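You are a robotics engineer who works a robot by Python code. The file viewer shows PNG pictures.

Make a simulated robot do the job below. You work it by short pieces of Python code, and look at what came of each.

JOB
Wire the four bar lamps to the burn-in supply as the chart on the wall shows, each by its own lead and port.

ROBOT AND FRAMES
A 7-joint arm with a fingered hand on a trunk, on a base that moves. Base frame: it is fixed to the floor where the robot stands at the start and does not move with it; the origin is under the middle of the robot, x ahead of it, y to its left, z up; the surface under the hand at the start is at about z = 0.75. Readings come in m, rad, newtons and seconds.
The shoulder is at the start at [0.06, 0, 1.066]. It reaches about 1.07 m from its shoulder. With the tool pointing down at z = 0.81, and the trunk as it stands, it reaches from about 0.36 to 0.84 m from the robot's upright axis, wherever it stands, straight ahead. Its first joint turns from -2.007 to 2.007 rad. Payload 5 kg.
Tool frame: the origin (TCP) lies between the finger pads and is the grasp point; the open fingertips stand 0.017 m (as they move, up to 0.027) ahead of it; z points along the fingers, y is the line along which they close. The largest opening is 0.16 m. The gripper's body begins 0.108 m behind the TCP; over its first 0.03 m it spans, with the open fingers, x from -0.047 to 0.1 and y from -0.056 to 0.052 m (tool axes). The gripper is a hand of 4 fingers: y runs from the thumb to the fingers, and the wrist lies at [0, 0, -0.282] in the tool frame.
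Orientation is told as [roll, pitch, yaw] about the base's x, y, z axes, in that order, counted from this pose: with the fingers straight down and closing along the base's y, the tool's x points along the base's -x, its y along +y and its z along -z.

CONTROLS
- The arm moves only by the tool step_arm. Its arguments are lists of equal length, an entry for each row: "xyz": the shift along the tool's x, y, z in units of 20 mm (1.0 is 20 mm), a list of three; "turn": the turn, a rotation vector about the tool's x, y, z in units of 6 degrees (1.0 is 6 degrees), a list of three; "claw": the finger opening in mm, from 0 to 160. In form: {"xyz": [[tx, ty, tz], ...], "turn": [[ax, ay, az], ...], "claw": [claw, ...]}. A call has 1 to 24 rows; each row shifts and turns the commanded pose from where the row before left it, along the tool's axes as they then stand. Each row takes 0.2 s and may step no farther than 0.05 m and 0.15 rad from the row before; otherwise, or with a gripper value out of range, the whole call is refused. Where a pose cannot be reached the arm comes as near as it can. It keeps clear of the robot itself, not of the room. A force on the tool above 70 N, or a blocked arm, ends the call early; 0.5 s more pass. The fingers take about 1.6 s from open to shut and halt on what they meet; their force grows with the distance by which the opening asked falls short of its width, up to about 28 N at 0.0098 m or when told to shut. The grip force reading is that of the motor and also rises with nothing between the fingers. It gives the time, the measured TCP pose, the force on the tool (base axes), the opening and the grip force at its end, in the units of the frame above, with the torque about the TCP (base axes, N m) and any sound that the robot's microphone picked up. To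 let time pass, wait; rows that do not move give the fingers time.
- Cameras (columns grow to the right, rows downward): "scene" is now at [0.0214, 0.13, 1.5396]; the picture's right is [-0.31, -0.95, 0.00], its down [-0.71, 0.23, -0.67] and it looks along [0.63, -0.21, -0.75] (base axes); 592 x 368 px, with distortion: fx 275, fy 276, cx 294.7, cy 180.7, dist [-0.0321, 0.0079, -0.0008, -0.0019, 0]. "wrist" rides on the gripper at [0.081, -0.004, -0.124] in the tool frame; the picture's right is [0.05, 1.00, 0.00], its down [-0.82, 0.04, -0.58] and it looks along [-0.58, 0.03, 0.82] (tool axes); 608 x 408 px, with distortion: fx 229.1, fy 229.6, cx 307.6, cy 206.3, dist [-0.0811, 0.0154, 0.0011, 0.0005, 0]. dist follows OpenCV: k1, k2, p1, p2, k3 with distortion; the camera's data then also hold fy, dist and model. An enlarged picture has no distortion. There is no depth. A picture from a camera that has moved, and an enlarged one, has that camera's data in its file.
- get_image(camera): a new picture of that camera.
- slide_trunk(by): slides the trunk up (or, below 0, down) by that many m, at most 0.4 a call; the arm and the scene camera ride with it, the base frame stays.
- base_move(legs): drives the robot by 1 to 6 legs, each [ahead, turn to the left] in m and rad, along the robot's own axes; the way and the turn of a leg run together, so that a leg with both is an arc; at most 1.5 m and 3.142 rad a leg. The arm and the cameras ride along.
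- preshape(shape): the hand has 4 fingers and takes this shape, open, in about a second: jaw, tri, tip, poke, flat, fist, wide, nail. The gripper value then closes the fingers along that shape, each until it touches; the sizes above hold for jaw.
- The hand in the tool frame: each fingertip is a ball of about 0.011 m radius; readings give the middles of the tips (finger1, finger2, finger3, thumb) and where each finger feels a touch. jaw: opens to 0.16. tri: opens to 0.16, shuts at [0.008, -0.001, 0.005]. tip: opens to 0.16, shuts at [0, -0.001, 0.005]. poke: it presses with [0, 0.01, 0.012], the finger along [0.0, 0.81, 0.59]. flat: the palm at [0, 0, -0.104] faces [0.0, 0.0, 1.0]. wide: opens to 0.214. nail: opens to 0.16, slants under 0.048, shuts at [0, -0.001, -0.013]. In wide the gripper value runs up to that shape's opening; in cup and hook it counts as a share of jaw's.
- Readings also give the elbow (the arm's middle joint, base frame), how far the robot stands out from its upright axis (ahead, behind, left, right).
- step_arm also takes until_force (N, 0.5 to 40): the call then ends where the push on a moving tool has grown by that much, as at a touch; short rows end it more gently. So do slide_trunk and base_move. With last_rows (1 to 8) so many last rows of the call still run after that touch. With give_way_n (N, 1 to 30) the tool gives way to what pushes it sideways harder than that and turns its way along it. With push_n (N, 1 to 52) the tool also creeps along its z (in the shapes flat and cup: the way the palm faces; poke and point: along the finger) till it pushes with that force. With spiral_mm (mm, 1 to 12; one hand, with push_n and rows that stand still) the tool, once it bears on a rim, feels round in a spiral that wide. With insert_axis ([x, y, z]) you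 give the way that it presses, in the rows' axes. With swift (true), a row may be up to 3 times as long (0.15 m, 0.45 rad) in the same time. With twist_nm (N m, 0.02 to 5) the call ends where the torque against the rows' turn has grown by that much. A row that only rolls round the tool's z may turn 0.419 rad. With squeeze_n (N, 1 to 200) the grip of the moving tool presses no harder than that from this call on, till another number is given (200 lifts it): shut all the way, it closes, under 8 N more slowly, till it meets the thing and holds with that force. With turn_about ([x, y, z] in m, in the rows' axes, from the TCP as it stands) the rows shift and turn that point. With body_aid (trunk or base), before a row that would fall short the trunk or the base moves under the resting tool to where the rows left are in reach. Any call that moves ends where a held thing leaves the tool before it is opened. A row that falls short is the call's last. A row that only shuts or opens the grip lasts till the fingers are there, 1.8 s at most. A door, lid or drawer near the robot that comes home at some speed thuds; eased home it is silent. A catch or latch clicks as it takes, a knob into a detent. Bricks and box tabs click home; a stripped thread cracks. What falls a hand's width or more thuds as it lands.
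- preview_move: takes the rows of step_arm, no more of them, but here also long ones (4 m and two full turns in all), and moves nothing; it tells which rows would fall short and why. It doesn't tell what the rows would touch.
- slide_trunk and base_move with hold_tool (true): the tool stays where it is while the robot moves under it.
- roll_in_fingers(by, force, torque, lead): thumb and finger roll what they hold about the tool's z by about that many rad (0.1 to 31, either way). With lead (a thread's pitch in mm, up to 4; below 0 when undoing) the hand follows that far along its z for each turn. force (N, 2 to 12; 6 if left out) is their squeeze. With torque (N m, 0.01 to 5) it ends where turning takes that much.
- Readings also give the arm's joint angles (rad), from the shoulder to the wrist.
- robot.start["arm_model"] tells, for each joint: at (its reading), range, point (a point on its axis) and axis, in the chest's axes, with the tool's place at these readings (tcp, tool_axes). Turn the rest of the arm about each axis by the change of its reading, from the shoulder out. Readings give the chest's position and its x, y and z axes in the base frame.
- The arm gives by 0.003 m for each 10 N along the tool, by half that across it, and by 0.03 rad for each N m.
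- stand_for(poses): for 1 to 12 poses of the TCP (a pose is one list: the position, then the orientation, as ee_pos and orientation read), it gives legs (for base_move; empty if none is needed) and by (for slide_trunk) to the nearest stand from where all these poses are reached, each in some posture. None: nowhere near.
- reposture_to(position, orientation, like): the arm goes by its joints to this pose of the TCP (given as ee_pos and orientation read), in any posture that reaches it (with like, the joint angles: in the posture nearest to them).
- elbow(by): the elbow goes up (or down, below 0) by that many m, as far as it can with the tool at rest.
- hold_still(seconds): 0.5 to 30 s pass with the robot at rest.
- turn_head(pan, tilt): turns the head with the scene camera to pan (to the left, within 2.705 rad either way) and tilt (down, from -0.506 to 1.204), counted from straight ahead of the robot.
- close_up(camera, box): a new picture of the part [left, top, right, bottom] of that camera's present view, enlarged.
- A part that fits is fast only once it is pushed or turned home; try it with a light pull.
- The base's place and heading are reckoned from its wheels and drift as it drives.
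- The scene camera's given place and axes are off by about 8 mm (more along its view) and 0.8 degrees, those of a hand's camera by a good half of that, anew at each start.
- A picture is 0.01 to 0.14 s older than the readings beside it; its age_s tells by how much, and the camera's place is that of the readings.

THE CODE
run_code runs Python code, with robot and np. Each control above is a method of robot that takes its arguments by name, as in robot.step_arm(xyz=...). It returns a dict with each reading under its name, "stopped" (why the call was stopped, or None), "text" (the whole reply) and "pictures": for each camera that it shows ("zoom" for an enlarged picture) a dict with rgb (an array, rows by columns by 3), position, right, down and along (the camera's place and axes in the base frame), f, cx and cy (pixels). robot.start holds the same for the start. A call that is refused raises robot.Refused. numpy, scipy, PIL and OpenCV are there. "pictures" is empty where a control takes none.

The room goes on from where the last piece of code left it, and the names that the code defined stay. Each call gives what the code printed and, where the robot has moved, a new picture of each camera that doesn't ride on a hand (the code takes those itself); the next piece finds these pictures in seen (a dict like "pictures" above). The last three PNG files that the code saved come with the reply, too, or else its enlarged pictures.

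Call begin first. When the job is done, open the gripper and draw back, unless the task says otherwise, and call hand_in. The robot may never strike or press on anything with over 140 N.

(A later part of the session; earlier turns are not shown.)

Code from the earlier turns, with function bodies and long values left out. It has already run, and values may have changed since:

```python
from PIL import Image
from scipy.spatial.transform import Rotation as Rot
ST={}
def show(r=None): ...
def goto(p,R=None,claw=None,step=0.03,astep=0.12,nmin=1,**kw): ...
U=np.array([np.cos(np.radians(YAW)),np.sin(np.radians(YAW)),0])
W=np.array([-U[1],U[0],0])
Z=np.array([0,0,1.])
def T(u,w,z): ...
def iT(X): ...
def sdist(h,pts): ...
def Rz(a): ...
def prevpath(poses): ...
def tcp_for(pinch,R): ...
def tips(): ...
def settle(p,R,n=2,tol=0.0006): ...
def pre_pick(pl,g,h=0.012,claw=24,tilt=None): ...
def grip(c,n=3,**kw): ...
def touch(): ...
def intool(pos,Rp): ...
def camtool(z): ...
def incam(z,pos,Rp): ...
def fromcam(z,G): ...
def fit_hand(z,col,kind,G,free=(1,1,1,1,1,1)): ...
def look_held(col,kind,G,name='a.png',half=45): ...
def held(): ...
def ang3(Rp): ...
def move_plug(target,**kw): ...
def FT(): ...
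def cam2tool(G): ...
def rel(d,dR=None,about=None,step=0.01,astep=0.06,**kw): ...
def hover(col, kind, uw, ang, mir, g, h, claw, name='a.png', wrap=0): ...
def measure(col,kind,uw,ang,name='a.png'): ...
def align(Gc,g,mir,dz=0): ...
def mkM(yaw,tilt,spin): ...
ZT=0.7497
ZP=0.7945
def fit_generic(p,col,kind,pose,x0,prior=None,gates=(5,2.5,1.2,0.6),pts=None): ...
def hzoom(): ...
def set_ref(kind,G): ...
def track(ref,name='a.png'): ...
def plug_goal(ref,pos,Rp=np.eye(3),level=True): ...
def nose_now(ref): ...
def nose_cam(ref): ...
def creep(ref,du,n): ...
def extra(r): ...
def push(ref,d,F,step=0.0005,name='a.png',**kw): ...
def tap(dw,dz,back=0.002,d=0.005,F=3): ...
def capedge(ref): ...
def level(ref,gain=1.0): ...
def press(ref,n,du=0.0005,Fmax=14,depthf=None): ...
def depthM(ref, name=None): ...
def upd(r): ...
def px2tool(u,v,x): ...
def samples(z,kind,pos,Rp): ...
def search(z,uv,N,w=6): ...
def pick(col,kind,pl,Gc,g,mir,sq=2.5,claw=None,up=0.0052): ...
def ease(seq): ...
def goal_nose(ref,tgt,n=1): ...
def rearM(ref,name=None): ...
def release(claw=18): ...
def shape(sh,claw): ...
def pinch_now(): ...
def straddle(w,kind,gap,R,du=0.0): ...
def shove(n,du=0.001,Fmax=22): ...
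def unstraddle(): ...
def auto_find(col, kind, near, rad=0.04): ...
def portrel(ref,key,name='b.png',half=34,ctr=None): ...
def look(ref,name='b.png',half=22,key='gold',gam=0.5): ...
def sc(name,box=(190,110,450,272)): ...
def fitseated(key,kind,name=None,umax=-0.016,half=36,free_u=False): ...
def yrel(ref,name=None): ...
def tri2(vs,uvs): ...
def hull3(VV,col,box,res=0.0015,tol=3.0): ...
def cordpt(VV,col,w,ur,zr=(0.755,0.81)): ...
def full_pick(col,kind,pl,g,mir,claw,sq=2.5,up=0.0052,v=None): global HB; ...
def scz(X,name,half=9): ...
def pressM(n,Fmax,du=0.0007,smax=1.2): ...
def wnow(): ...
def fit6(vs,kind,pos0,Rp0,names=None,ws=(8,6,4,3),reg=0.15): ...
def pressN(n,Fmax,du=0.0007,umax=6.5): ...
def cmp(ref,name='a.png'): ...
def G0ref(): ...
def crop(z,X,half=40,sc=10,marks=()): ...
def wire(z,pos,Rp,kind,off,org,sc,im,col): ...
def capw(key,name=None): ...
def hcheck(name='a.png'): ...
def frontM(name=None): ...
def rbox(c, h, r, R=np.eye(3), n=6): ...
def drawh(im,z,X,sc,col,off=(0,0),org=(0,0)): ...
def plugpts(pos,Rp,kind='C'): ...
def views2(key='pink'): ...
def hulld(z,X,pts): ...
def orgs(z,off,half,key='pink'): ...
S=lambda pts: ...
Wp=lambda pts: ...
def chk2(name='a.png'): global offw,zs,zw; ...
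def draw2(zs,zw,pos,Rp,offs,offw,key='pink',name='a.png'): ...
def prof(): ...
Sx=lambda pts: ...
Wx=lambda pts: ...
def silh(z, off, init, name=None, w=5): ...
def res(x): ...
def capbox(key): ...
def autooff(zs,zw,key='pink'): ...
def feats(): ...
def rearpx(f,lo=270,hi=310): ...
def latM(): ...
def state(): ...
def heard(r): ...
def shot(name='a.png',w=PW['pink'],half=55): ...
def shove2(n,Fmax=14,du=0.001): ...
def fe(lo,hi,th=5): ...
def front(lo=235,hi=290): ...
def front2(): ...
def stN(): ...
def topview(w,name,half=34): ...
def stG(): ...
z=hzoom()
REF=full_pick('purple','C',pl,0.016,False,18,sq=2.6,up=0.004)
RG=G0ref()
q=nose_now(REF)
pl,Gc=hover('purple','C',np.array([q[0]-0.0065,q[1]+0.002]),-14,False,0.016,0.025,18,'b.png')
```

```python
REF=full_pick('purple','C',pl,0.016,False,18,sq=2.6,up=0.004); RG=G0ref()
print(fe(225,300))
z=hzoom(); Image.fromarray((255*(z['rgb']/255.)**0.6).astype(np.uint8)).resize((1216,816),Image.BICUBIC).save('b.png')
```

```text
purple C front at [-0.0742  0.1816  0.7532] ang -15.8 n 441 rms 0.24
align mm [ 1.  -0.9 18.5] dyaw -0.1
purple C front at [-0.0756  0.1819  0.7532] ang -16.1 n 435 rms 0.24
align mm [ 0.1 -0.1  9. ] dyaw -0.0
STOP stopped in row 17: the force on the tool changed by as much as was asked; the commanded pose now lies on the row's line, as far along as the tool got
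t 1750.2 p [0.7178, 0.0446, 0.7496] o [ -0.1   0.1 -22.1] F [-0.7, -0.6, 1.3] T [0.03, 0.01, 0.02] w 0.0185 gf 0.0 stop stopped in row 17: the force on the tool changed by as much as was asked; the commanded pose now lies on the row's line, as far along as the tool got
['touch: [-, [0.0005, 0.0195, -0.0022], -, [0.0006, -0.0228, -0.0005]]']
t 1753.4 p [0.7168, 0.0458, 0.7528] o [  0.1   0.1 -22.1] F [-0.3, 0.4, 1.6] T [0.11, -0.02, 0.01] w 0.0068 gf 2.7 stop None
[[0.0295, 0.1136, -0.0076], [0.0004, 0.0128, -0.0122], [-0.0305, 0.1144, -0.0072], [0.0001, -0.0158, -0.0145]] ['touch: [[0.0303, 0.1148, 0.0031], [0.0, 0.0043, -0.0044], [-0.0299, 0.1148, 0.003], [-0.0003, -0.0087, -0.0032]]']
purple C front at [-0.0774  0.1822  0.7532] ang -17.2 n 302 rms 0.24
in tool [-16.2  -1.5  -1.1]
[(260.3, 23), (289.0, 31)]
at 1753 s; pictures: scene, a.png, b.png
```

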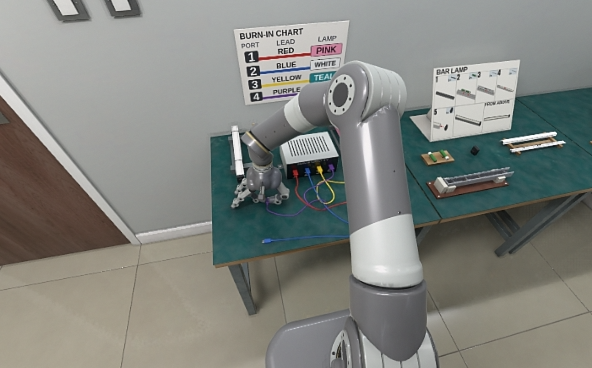

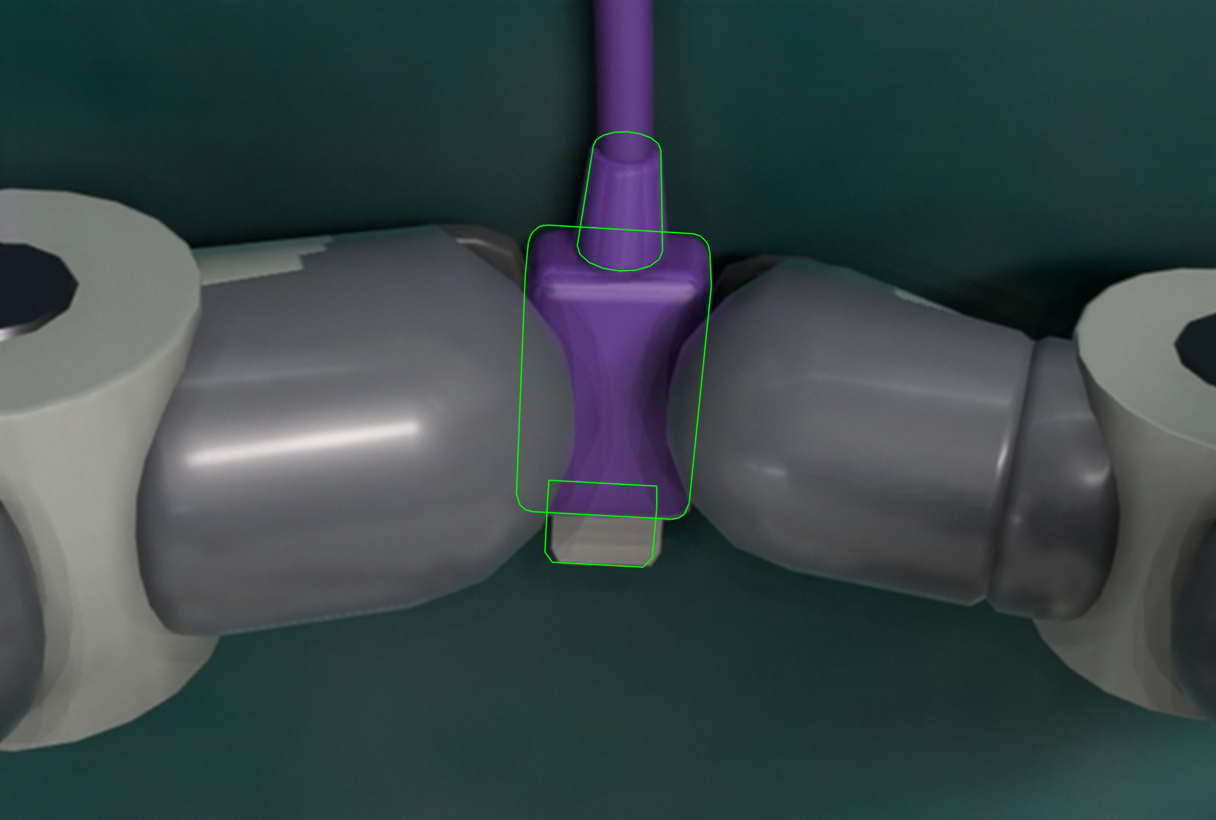

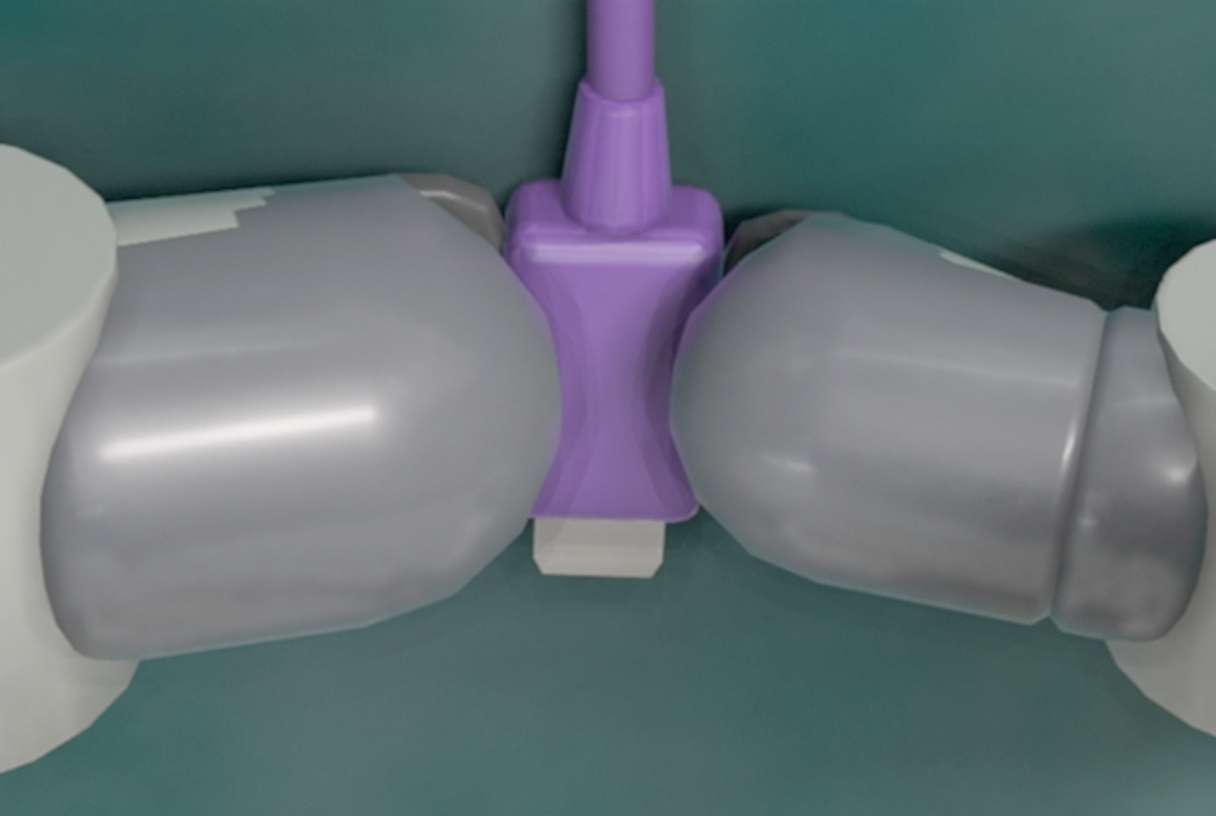

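```python
rel(Z*0.012,step=0.003); print(fe(225,300))
p,R=plug_goal(RG,T(-0.06,0.183,ZP)); goto(p,R,step=0.004,astep=0.03); print(fe(225,300))
p,R=plug_goal(RG,T(-0.022,0.1835,ZP-0.001)); goto(p,R,step=0.004,astep=0.03); stG(); show()
cmp(REF,'a.png'); track(REF,'b.png')
```

```text
[(254.8, 21), (281.2, 24)]
[(254.8, 26), (281.2, 24)]
F [-0.4 -0.2 -0.4] FK [-16.1 181.  794.6] cam [-17.2 181.9 794.5] [(254.8, 20), (272.0, 7), (281.1, 11), (293.1, 12)] idle [-10.  296.4 799.2] w 0.0063 []
t 1759.9 p [0.7681, 0.0344, 0.7935] o [ 0.1 -0.1 -5. ] F [0.1, -0.1, 0.0] T [0.01, 0.02, 0.01] w 0.0063 gf 2.5 stop None
[(np.float64(50.0), 4), (np.float64(113.1), 5), (np.float64(121.9), 19), (np.float64(131.7), 9), (np.float64(260.3), 23), (np.float64(289.0), 31)]
[(np.float64(50.2), 4), (np.float64(112.7), 5), (np.float64(121.8), 14), (np.float64(131.1), 9), (np.float64(254.8), 21), (np.float64(259.8), 5), (np.float64(272.0), 8), (np.float64(277.1), 5), (np.float64(281.1), 12), (np.float64(293.1), 13), (np.float64(366.7), 17), (np.float64(370.6), 13), (np.float64(388.7), 15), (np.float64(392.8), 18)]
slip [ 0.07  0.12 -0.49 -2.41  2.35  0.27] n 77 mad px 0.25 | plug [-0.0236  0.1821  0.7933] [-2.3  2.3  0. ]
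at 1760 s; pictures: scene, a.png, b.png
```

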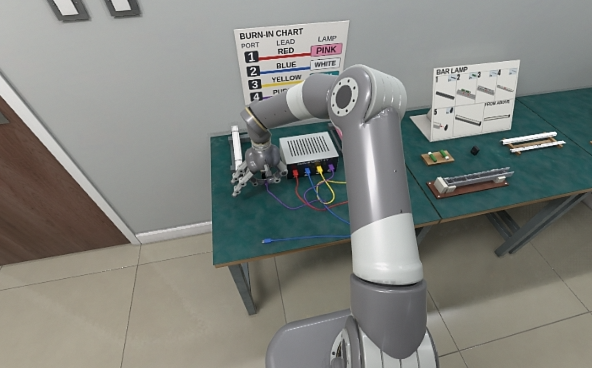

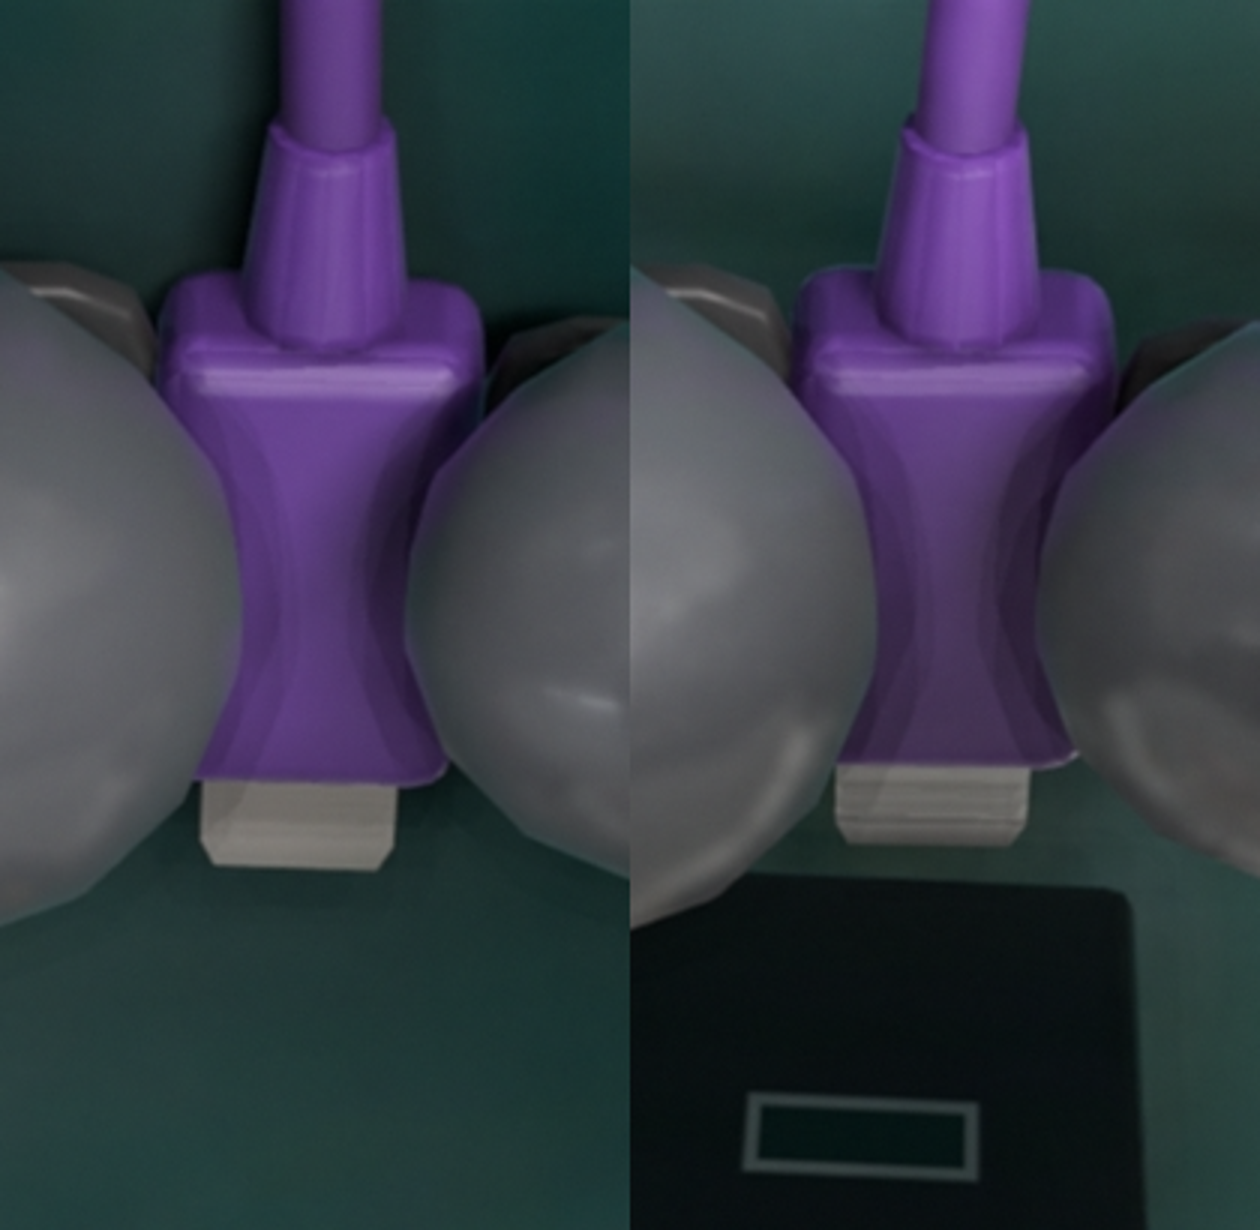

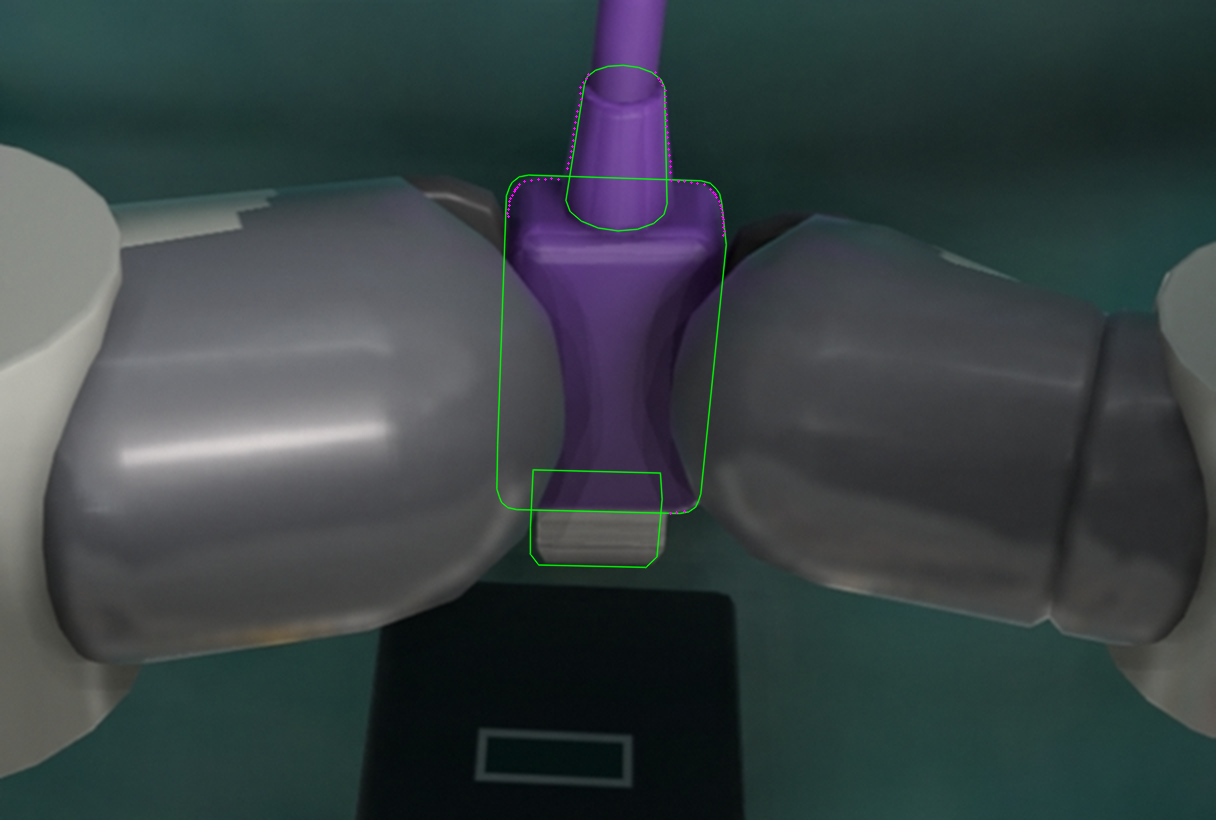

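```python
track(REF,None)
RT={'G':REF['G'],'kind':'C'}
# true nose about 1.5 mm below G0 nose
about=T(*nose_now(RT))
dR=Rot.from_rotvec(U*np.radians(1.5)).as_matrix()@Rot.from_rotvec(-W*np.radians(4.5)).as_matrix()@Rz(np.radians(-0.8))
rel(np.zeros(3),dR,about,nmin=4)
RG=RT
q=nose_now(RG); print(q, nose_cam(RG))
rel(U*(-0.006-q[0])+W*(0.1835-q[1])+Z*(ZP-0.0005-q[2]),step=0.002); stG()
look(REF,'b.png',20,'gold'); show()
```

```text
slip [ 0.11  0.13 -0.54 -2.25  2.34  0.29] n 77 mad px 0.25 | plug [-0.0236  0.1821  0.7933] [-2.2  2.3  0.1]
[-0.01495466  0.18348912  0.79338669] [-0.01617905  0.18310631  0.79340487]
F [ 0.3  0.3 -0. ] FK [ -7.3 182.2 793.8] cam [ -6.6 183.5 794.1] [(254.8, 18), (259.8, 8), (272.0, 10), (281.2, 13)] idle [ -0.6 297.1 803.3] w 0.0063 []
t 1762.9 p [0.777, 0.0347, 0.7925] o [ 1.5 -4.4 -5.7] F [-0.5, 0.4, 0.0] T [0.01, 0.01, -0.01] w 0.0063 gf 2.5 stop None
at 1763 s; pictures: scene, b.png
```

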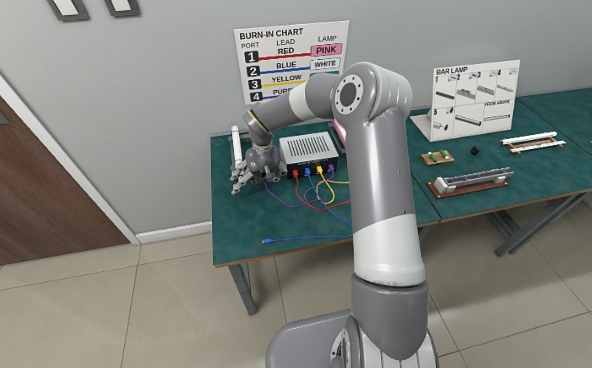

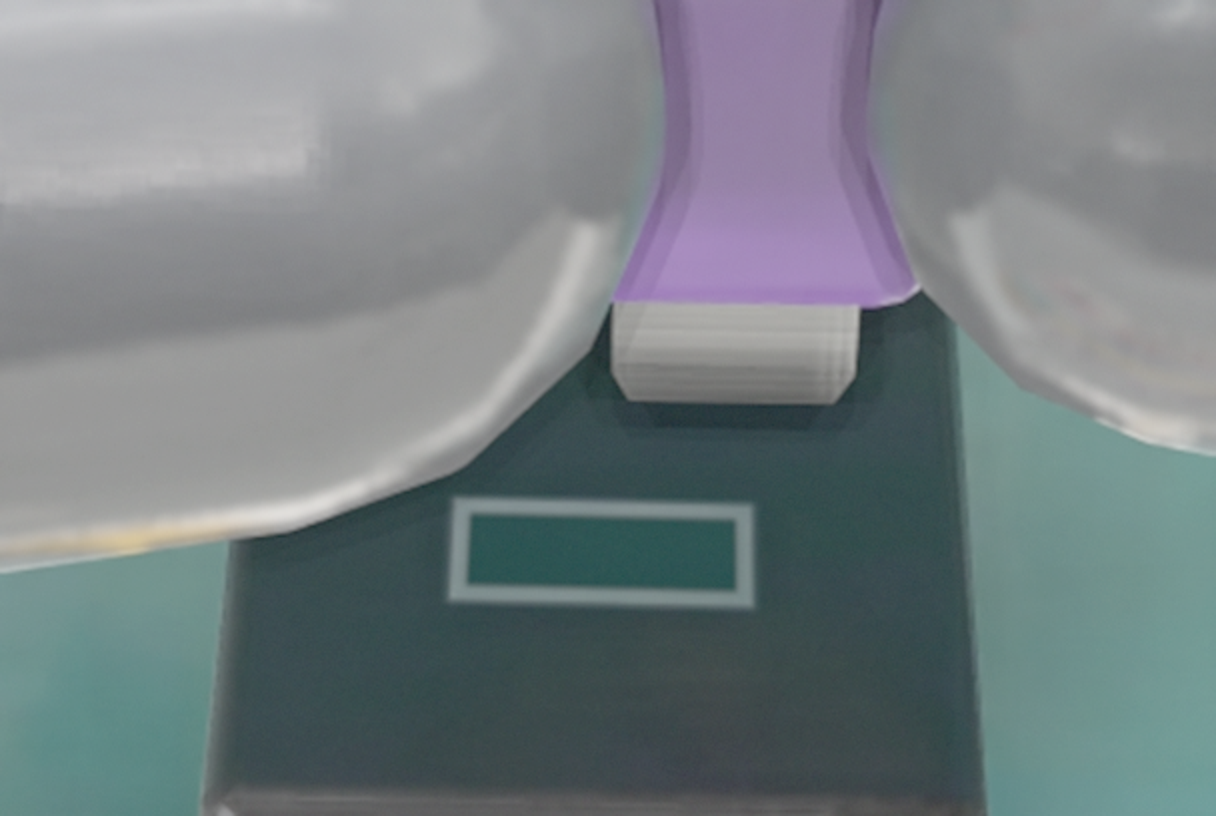

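```python
rel(U*0.002,step=0.002); rel(U*0.0018-W*0.0043-Z*0.001,step=0.0012); stG()
look(REF,'b.png',20,'gold'); show()
```

```text
F [-0.1  1.7  0.4] FK [ -5.4 180.4 793.5] cam [ -3.9 178.8 792.7] [(255.5, 21), (281.3, 10)] idle [ -0.  296.2 804.1] w 0.0063 []
t 1764.9 p [0.7787, 0.0326, 0.7921] o [ 1.5 -4.4 -5.5] F [1.2, 3.0, 0.3] T [-0.04, 0.03, 0.03] w 0.0063 gf 2.5 stop None
at 1765 s; pictures: scene, b.png
```

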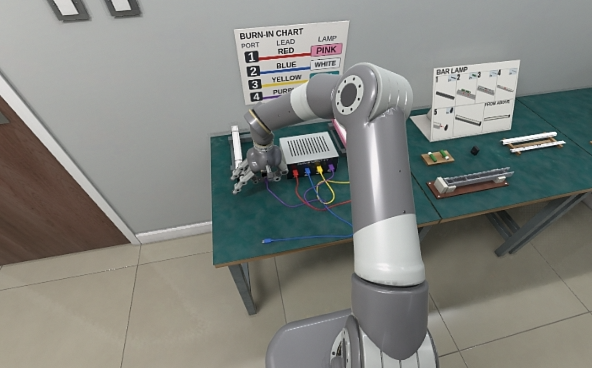

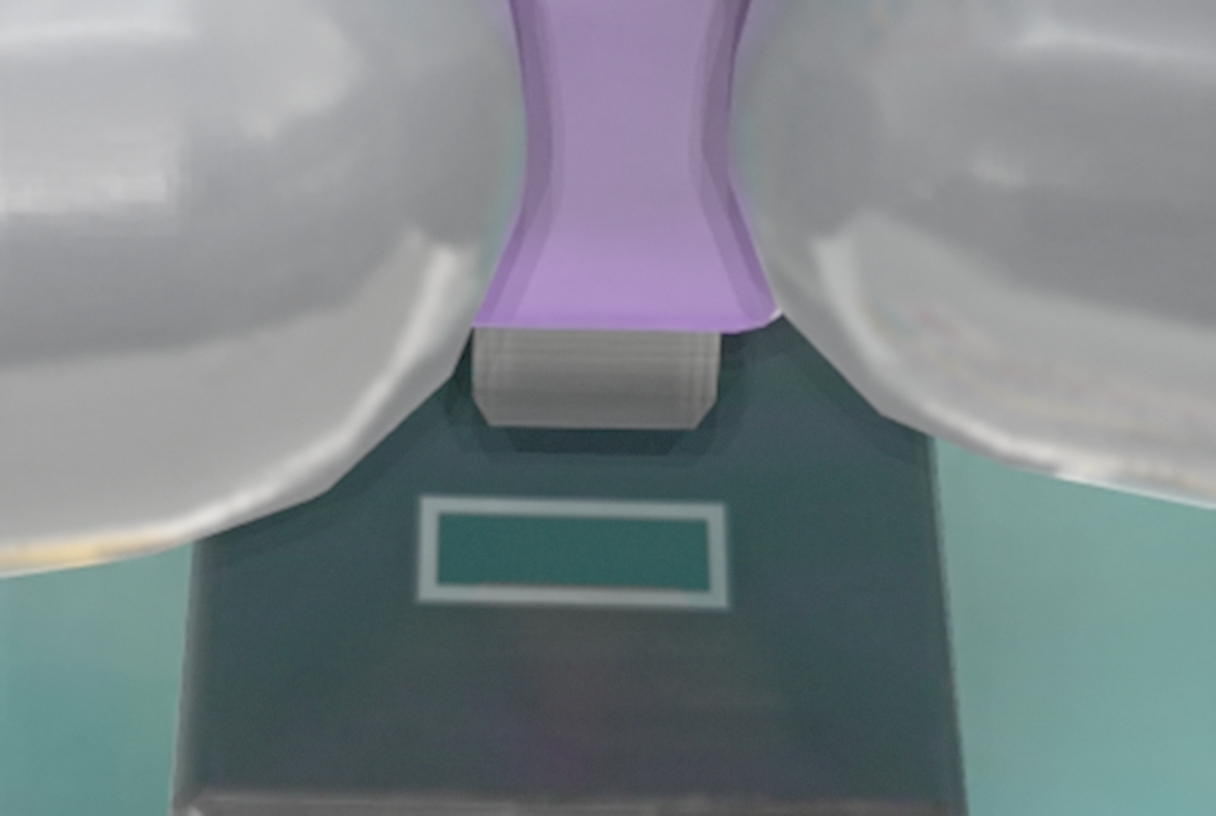

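```python
rel(U*0.0022-W*0.0005+Z*0.0012,step=0.0012); stG()
look(REF,'b.png',20,'gold'); show()
```

```text
F [-1.1  2.6 -0. ] FK [ -0.3 178.2 792.7] cam [ -1.1 178.  792.2] [(255.7, 28), (281.2, 8), (284.7, 8), (288.3, 8)] idle [  4.9 294.8 804.7] w 0.0063 []
t 1766.2 p [0.7835, 0.0299, 0.7913] o [ 1.7 -4.4 -5.3] F [-0.5, 2.9, 1.0] T [0.05, -0.05, 0.17] w 0.0063 gf 3.2 stop None
at 1766 s; pictures: scene, b.png
```

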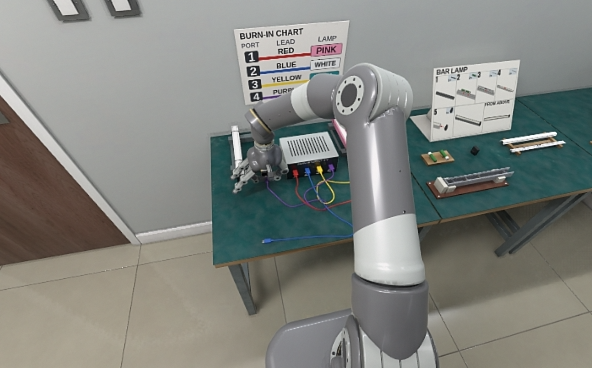

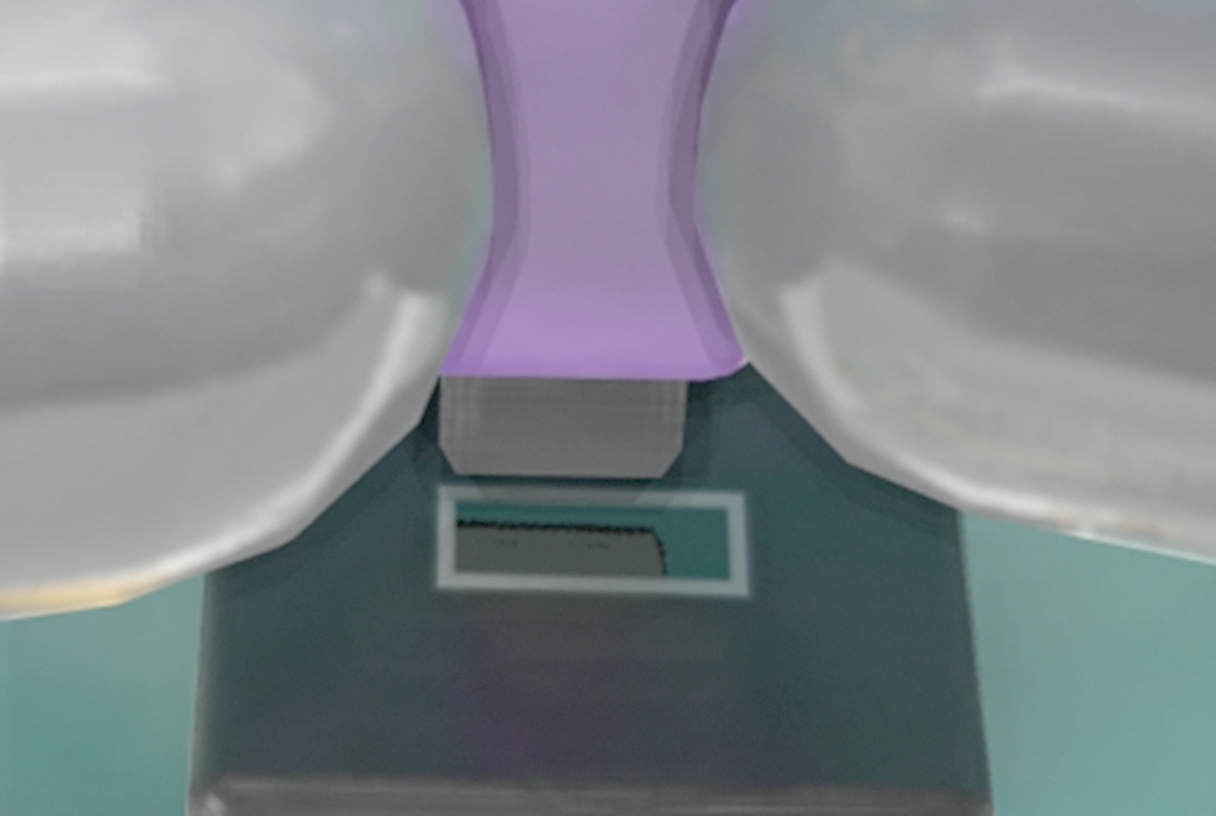

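```python
rel(-U*0.0002+W*0.0012+Z*0.0014,step=0.0008); stG()
look(REF,'b.png',20,'gold'); show()
```

```text
F [-0.6  0.6  0. ] FK [ -1.  178.4 795.3] cam [ -0.7 177.9 795.3] [(255.6, 26), (297.8, 14)] idle [  4.2 294.3 806.4] w 0.0063 []
t 1767.6 p [0.7828, 0.0302, 0.794] o [ 1.7 -4.4 -5.5] F [-0.7, 0.9, 0.4] T [0.02, 0.0, 0.03] w 0.0063 gf 2.2 stop None
at 1768 s; pictures: scene, b.png
```

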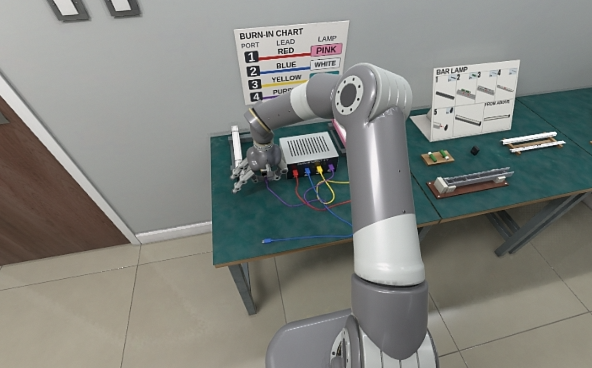

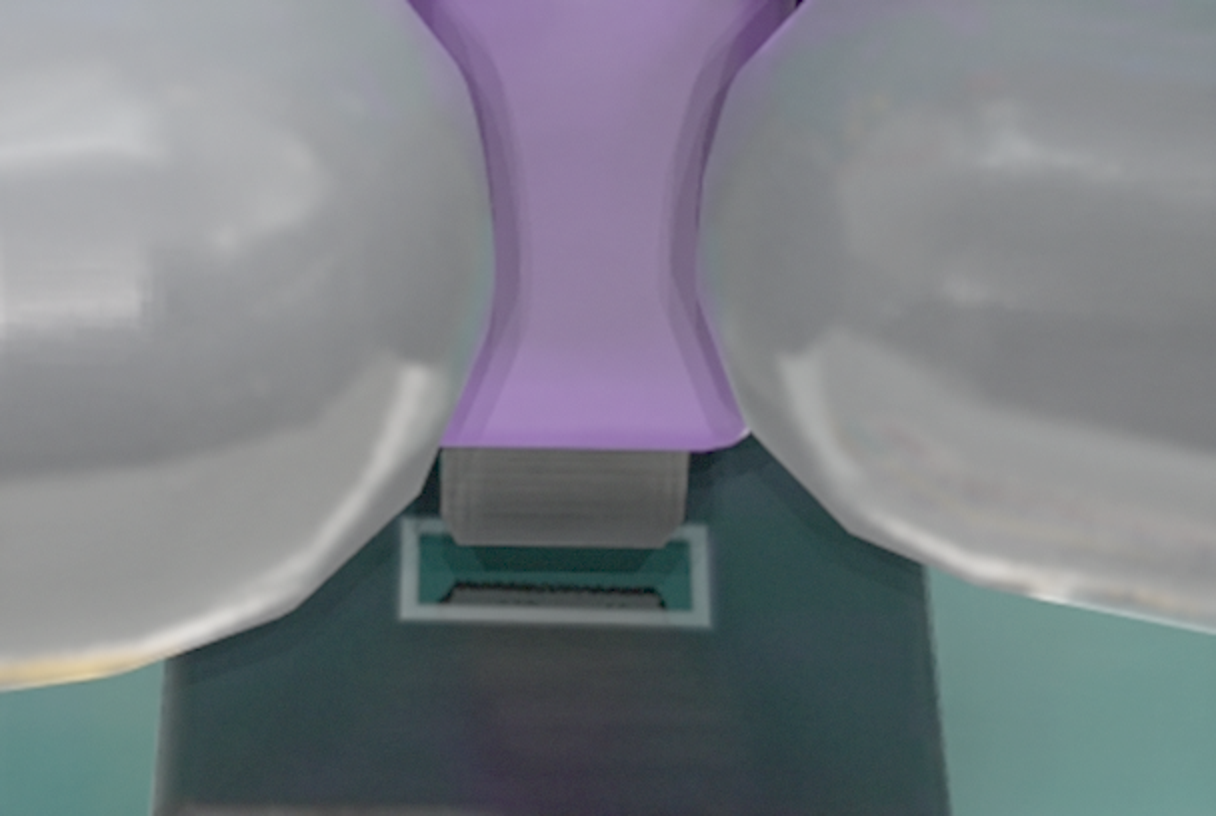

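```python
rel(U*0.0009); stG()
look(REF,'a.png',20,'gold')
```

```text
F [-1.   0.6  0.3] FK [  0.3 179.4 794.6] cam [  0.2 178.5 795.1] [(255.9, 29), (293.3, 10), (296.9, 10)] idle [  6.6 294.4 806.1] w 0.0063 []
at 1769 s; pictures: scene, a.png
```

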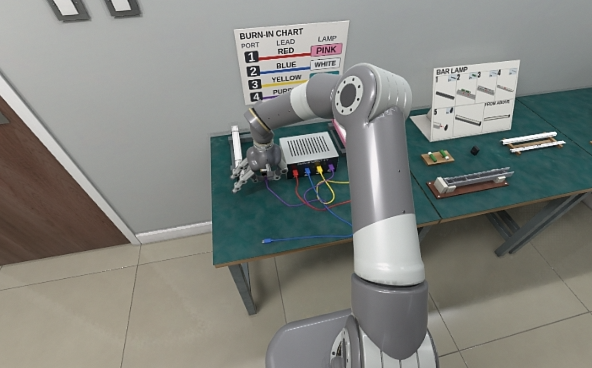

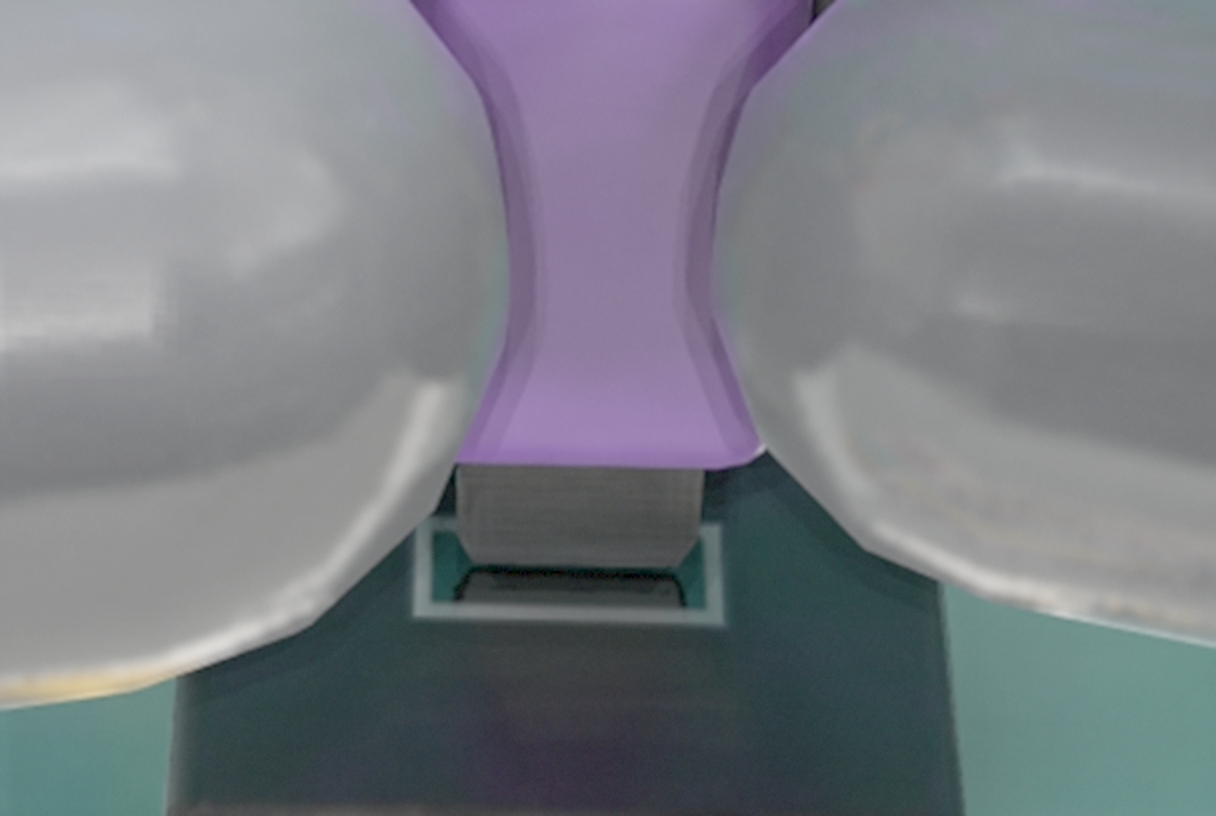

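```python
rel(U*0.0006); stG()
rel(U*0.0002-W*0.0005,squeeze_n=4,nmin=3); stG()
look(REF,'a.png',20,'gold')
```

```text
F [-1.2  0.9  0.2] FK [  0.6 179.5 795.5] cam [  0.7 179.8 794.4] [(252.6, 24), (288.9, 12), (292.6, 10)] idle [  6.9 294.4 807. ] w 0.0063 []
F [-1.2  2.5  0.7] FK [  1.7 179.2 795.8] cam [ -0.2 180.9 794.3] [(249.7, 27), (283.9, 11), (287.3, 10)] idle [  7.  292.7 805. ] w 0.0058 []
at 1771 s; pictures: scene, a.png
```

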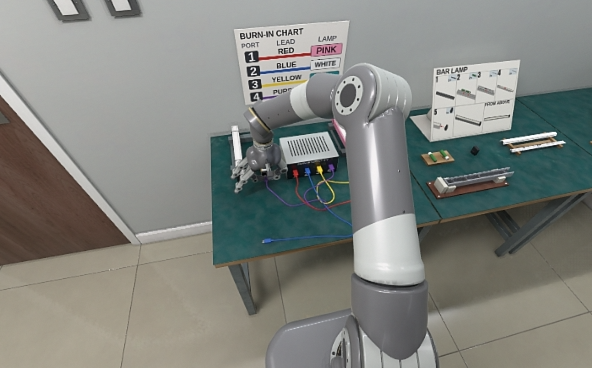

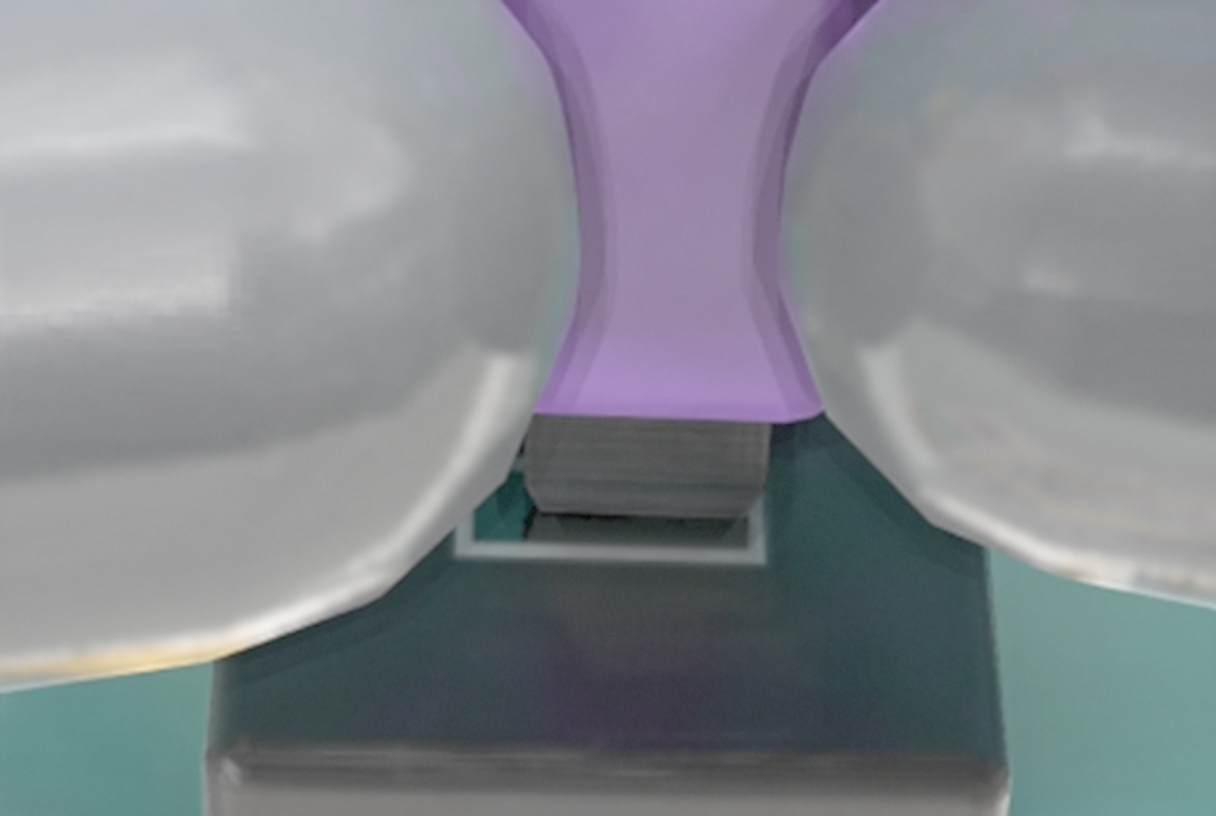

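```python
rel(-W*0.0009-Z*0.0002,nmin=2); stG()
rel(-W*0.0010,squeeze_n=6,nmin=3); stG()
look(REF,'a.png',20,'gold'); show(); print(touch())
```

```text
F [-1.3  4.4  0.4] FK [  1.6 179.  795.7] cam [  0.8 181.6 795.2] [(249.6, 27), (284.8, 10), (288.3, 9)] idle [  7.7 292.6 806. ] w 0.0058 []
F [-1.1  6.1  1.4] FK [  1.5 181.  795.8] cam [  0.8 178.2 796.4] [(249.1, 29), (283.9, 12), (287.5, 10)] idle [  7.1 294.6 806.4] w 0.0053 []
t 1773.4 p [0.7856, 0.0325, 0.7944] o [ 1.7 -4.5 -5.4] F [-0.1, 5.7, 2.1] T [0.01, -0.04, 0.2] w 0.0053 gf 6.6 stop None
['touch: [-, [-0.0012, 0.0051, -0.0014], [-0.0297, 0.1015, -0.0083], [-0.0011, -0.0083, -0.0018]]']
at 1773 s; pictures: scene, a.png
```

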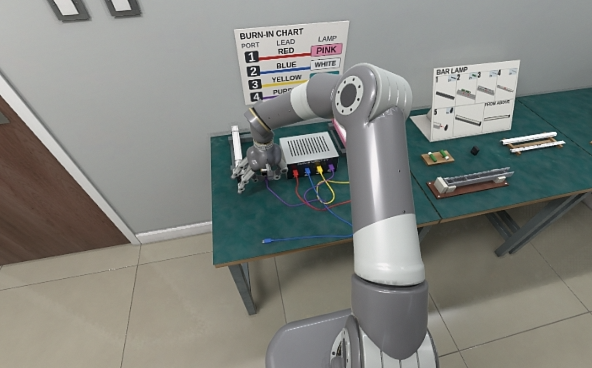

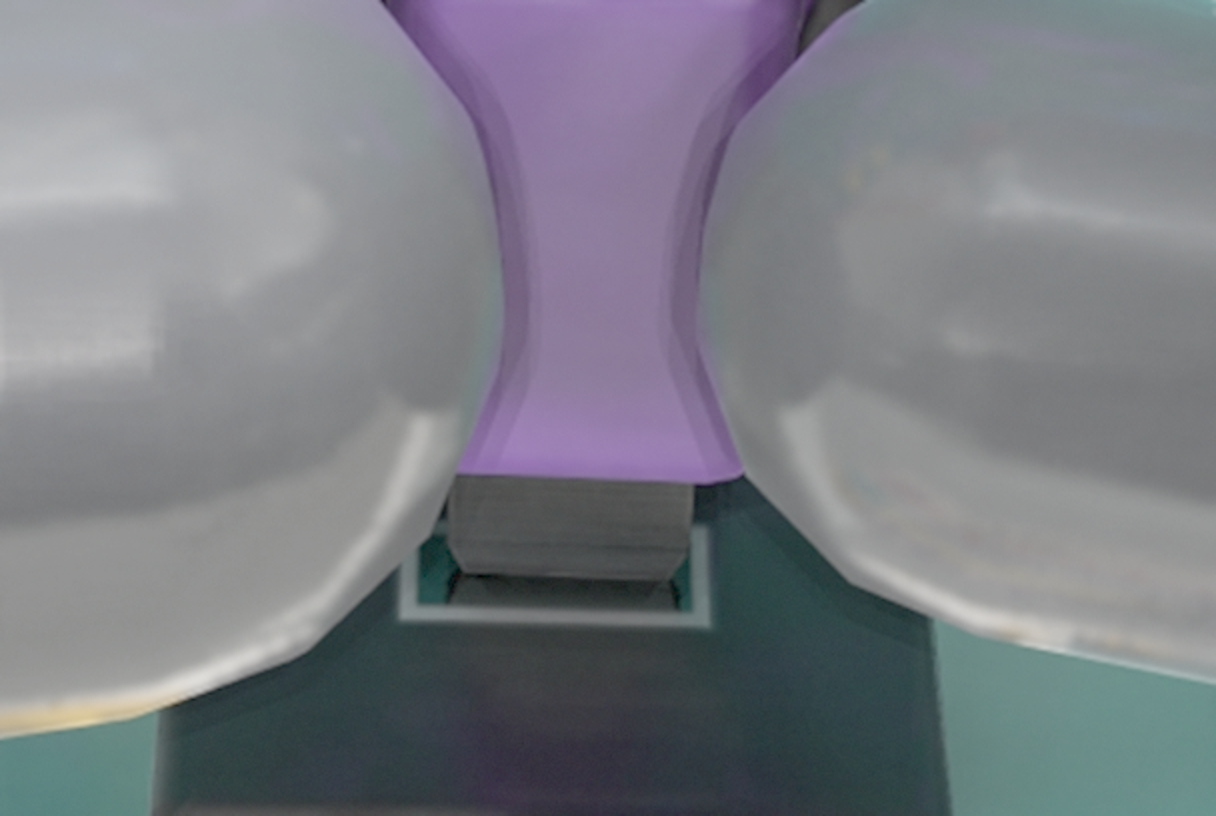

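```python
rel(-W*0.0012-Z*0.0003+U*0.0003,squeeze_n=9,nmin=3); stG()
rel(U*0.0008,nmin=2); stG()
look(REF,'a.png',20,'gold'); show(); print(touch())
```

```text
F [-0.5  7.1  1.7] FK [  1.6 180.5 795.8] cam [  0.7 178.5 795.4] [(248.6, 26), (283.5, 11), (287.1, 12)] idle [  6.2 294.7 806.1] w 0.0044 []
F [-1.3  6.5  1.6] FK [  1.6 180.5 795.8] cam [  0.6 178.5 795.4] [(248.6, 26), (283.6, 11), (287.1, 11)] idle [  6.2 294.7 806.1] w 0.0044 []
t 1775.7 p [0.7856, 0.032, 0.7944] o [ 1.6 -4.5 -5.4] F [-0.8, 6.3, 2.0] T [-0.02, -0.01, 0.19] w 0.0044 gf 8.9 stop None
['touch: [-, [-0.001, 0.0052, -0.0024], [-0.0296, 0.1024, -0.008], [-0.0008, -0.0078, -0.0026]]']
at 1776 s; pictures: scene, a.png
```

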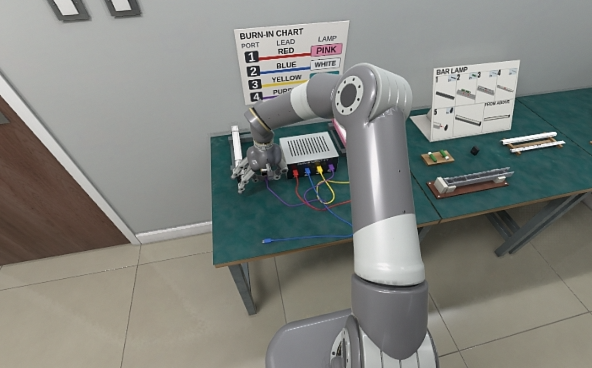

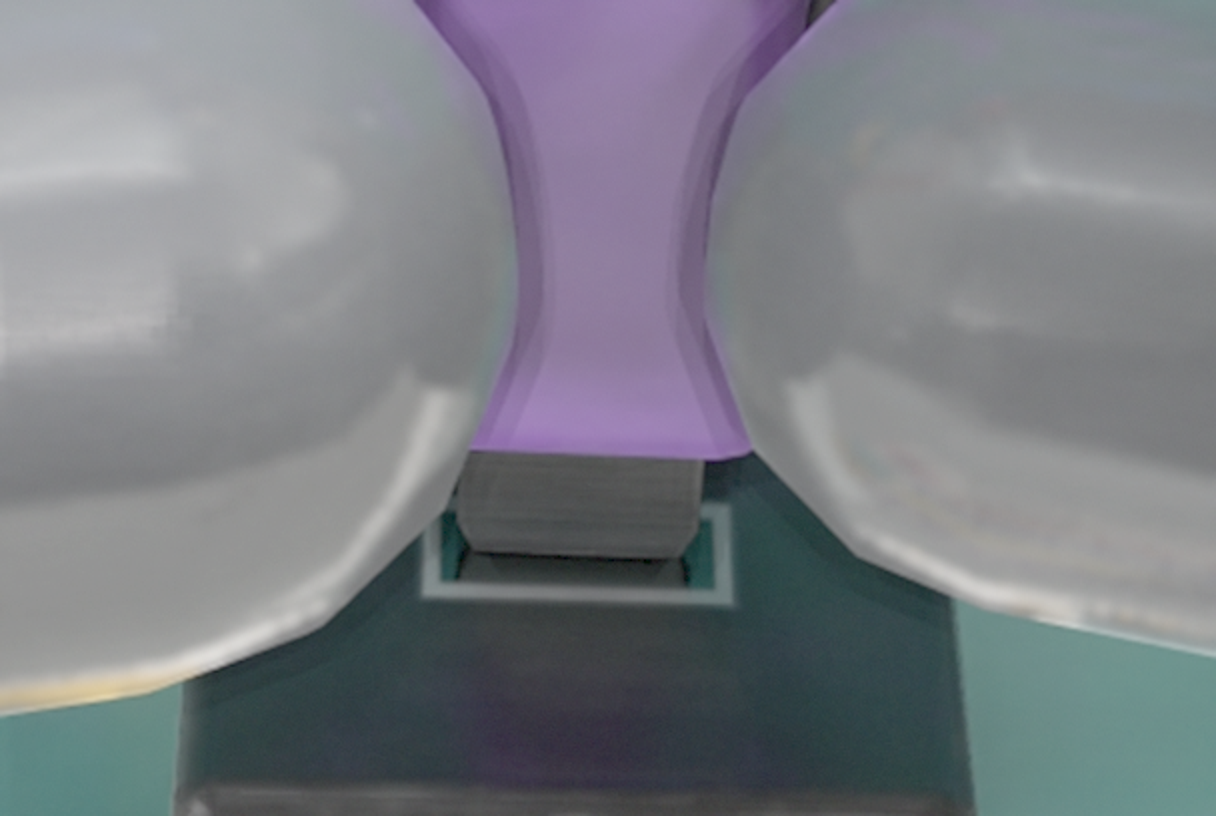

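```python
rel(U*0.0008,nmin=2,squeeze_n=12); stG()
for i in range(2):
    rel(U*0.0009,nmin=2); stG()
    if abs(front(225,262)-248.5)>4: break
look(REF,'a.png',20,'gold'); show(); print(touch())
```

```text
F [-3.4  6.2  2.1] FK [  0.9 178.9 795.5] cam [  0.8 178.9 794.9] [(248.4, 24), (280.4, 10), (283.9, 11)] idle [  5.3 293.1 805.9] w 0.004 []
F [-2.8  6.1  0.7] FK [  1.4 178.8 795.7] cam [  2.5 176.5 795.8] [(247.8, 29), (277.1, 13), (280.8, 12)] idle [  5.5 293.  806. ] w 0.0034 []
F [-4.8  6.1  2.5] FK [  2.4 178.2 795.1] cam [  2.6 176.5 795.6] [(248.3, 25), (277.6, 10), (281.1, 10)] idle [  6.6 292.4 805.7] w 0.0034 []
t 1779.2 p [0.7862, 0.0295, 0.7937] o [ 1.7 -4.6 -5.2] F [-5.2, 6.6, 1.1] T [0.01, -0.07, 0.33] w 0.0034 gf 12.0 stop None
['touch: [-, [-0.0008, 0.0059, -0.0017], [-0.0295, 0.1027, -0.0075], [-0.0009, -0.007, -0.0012]]']
at 1779 s; pictures: scene, a.png
```

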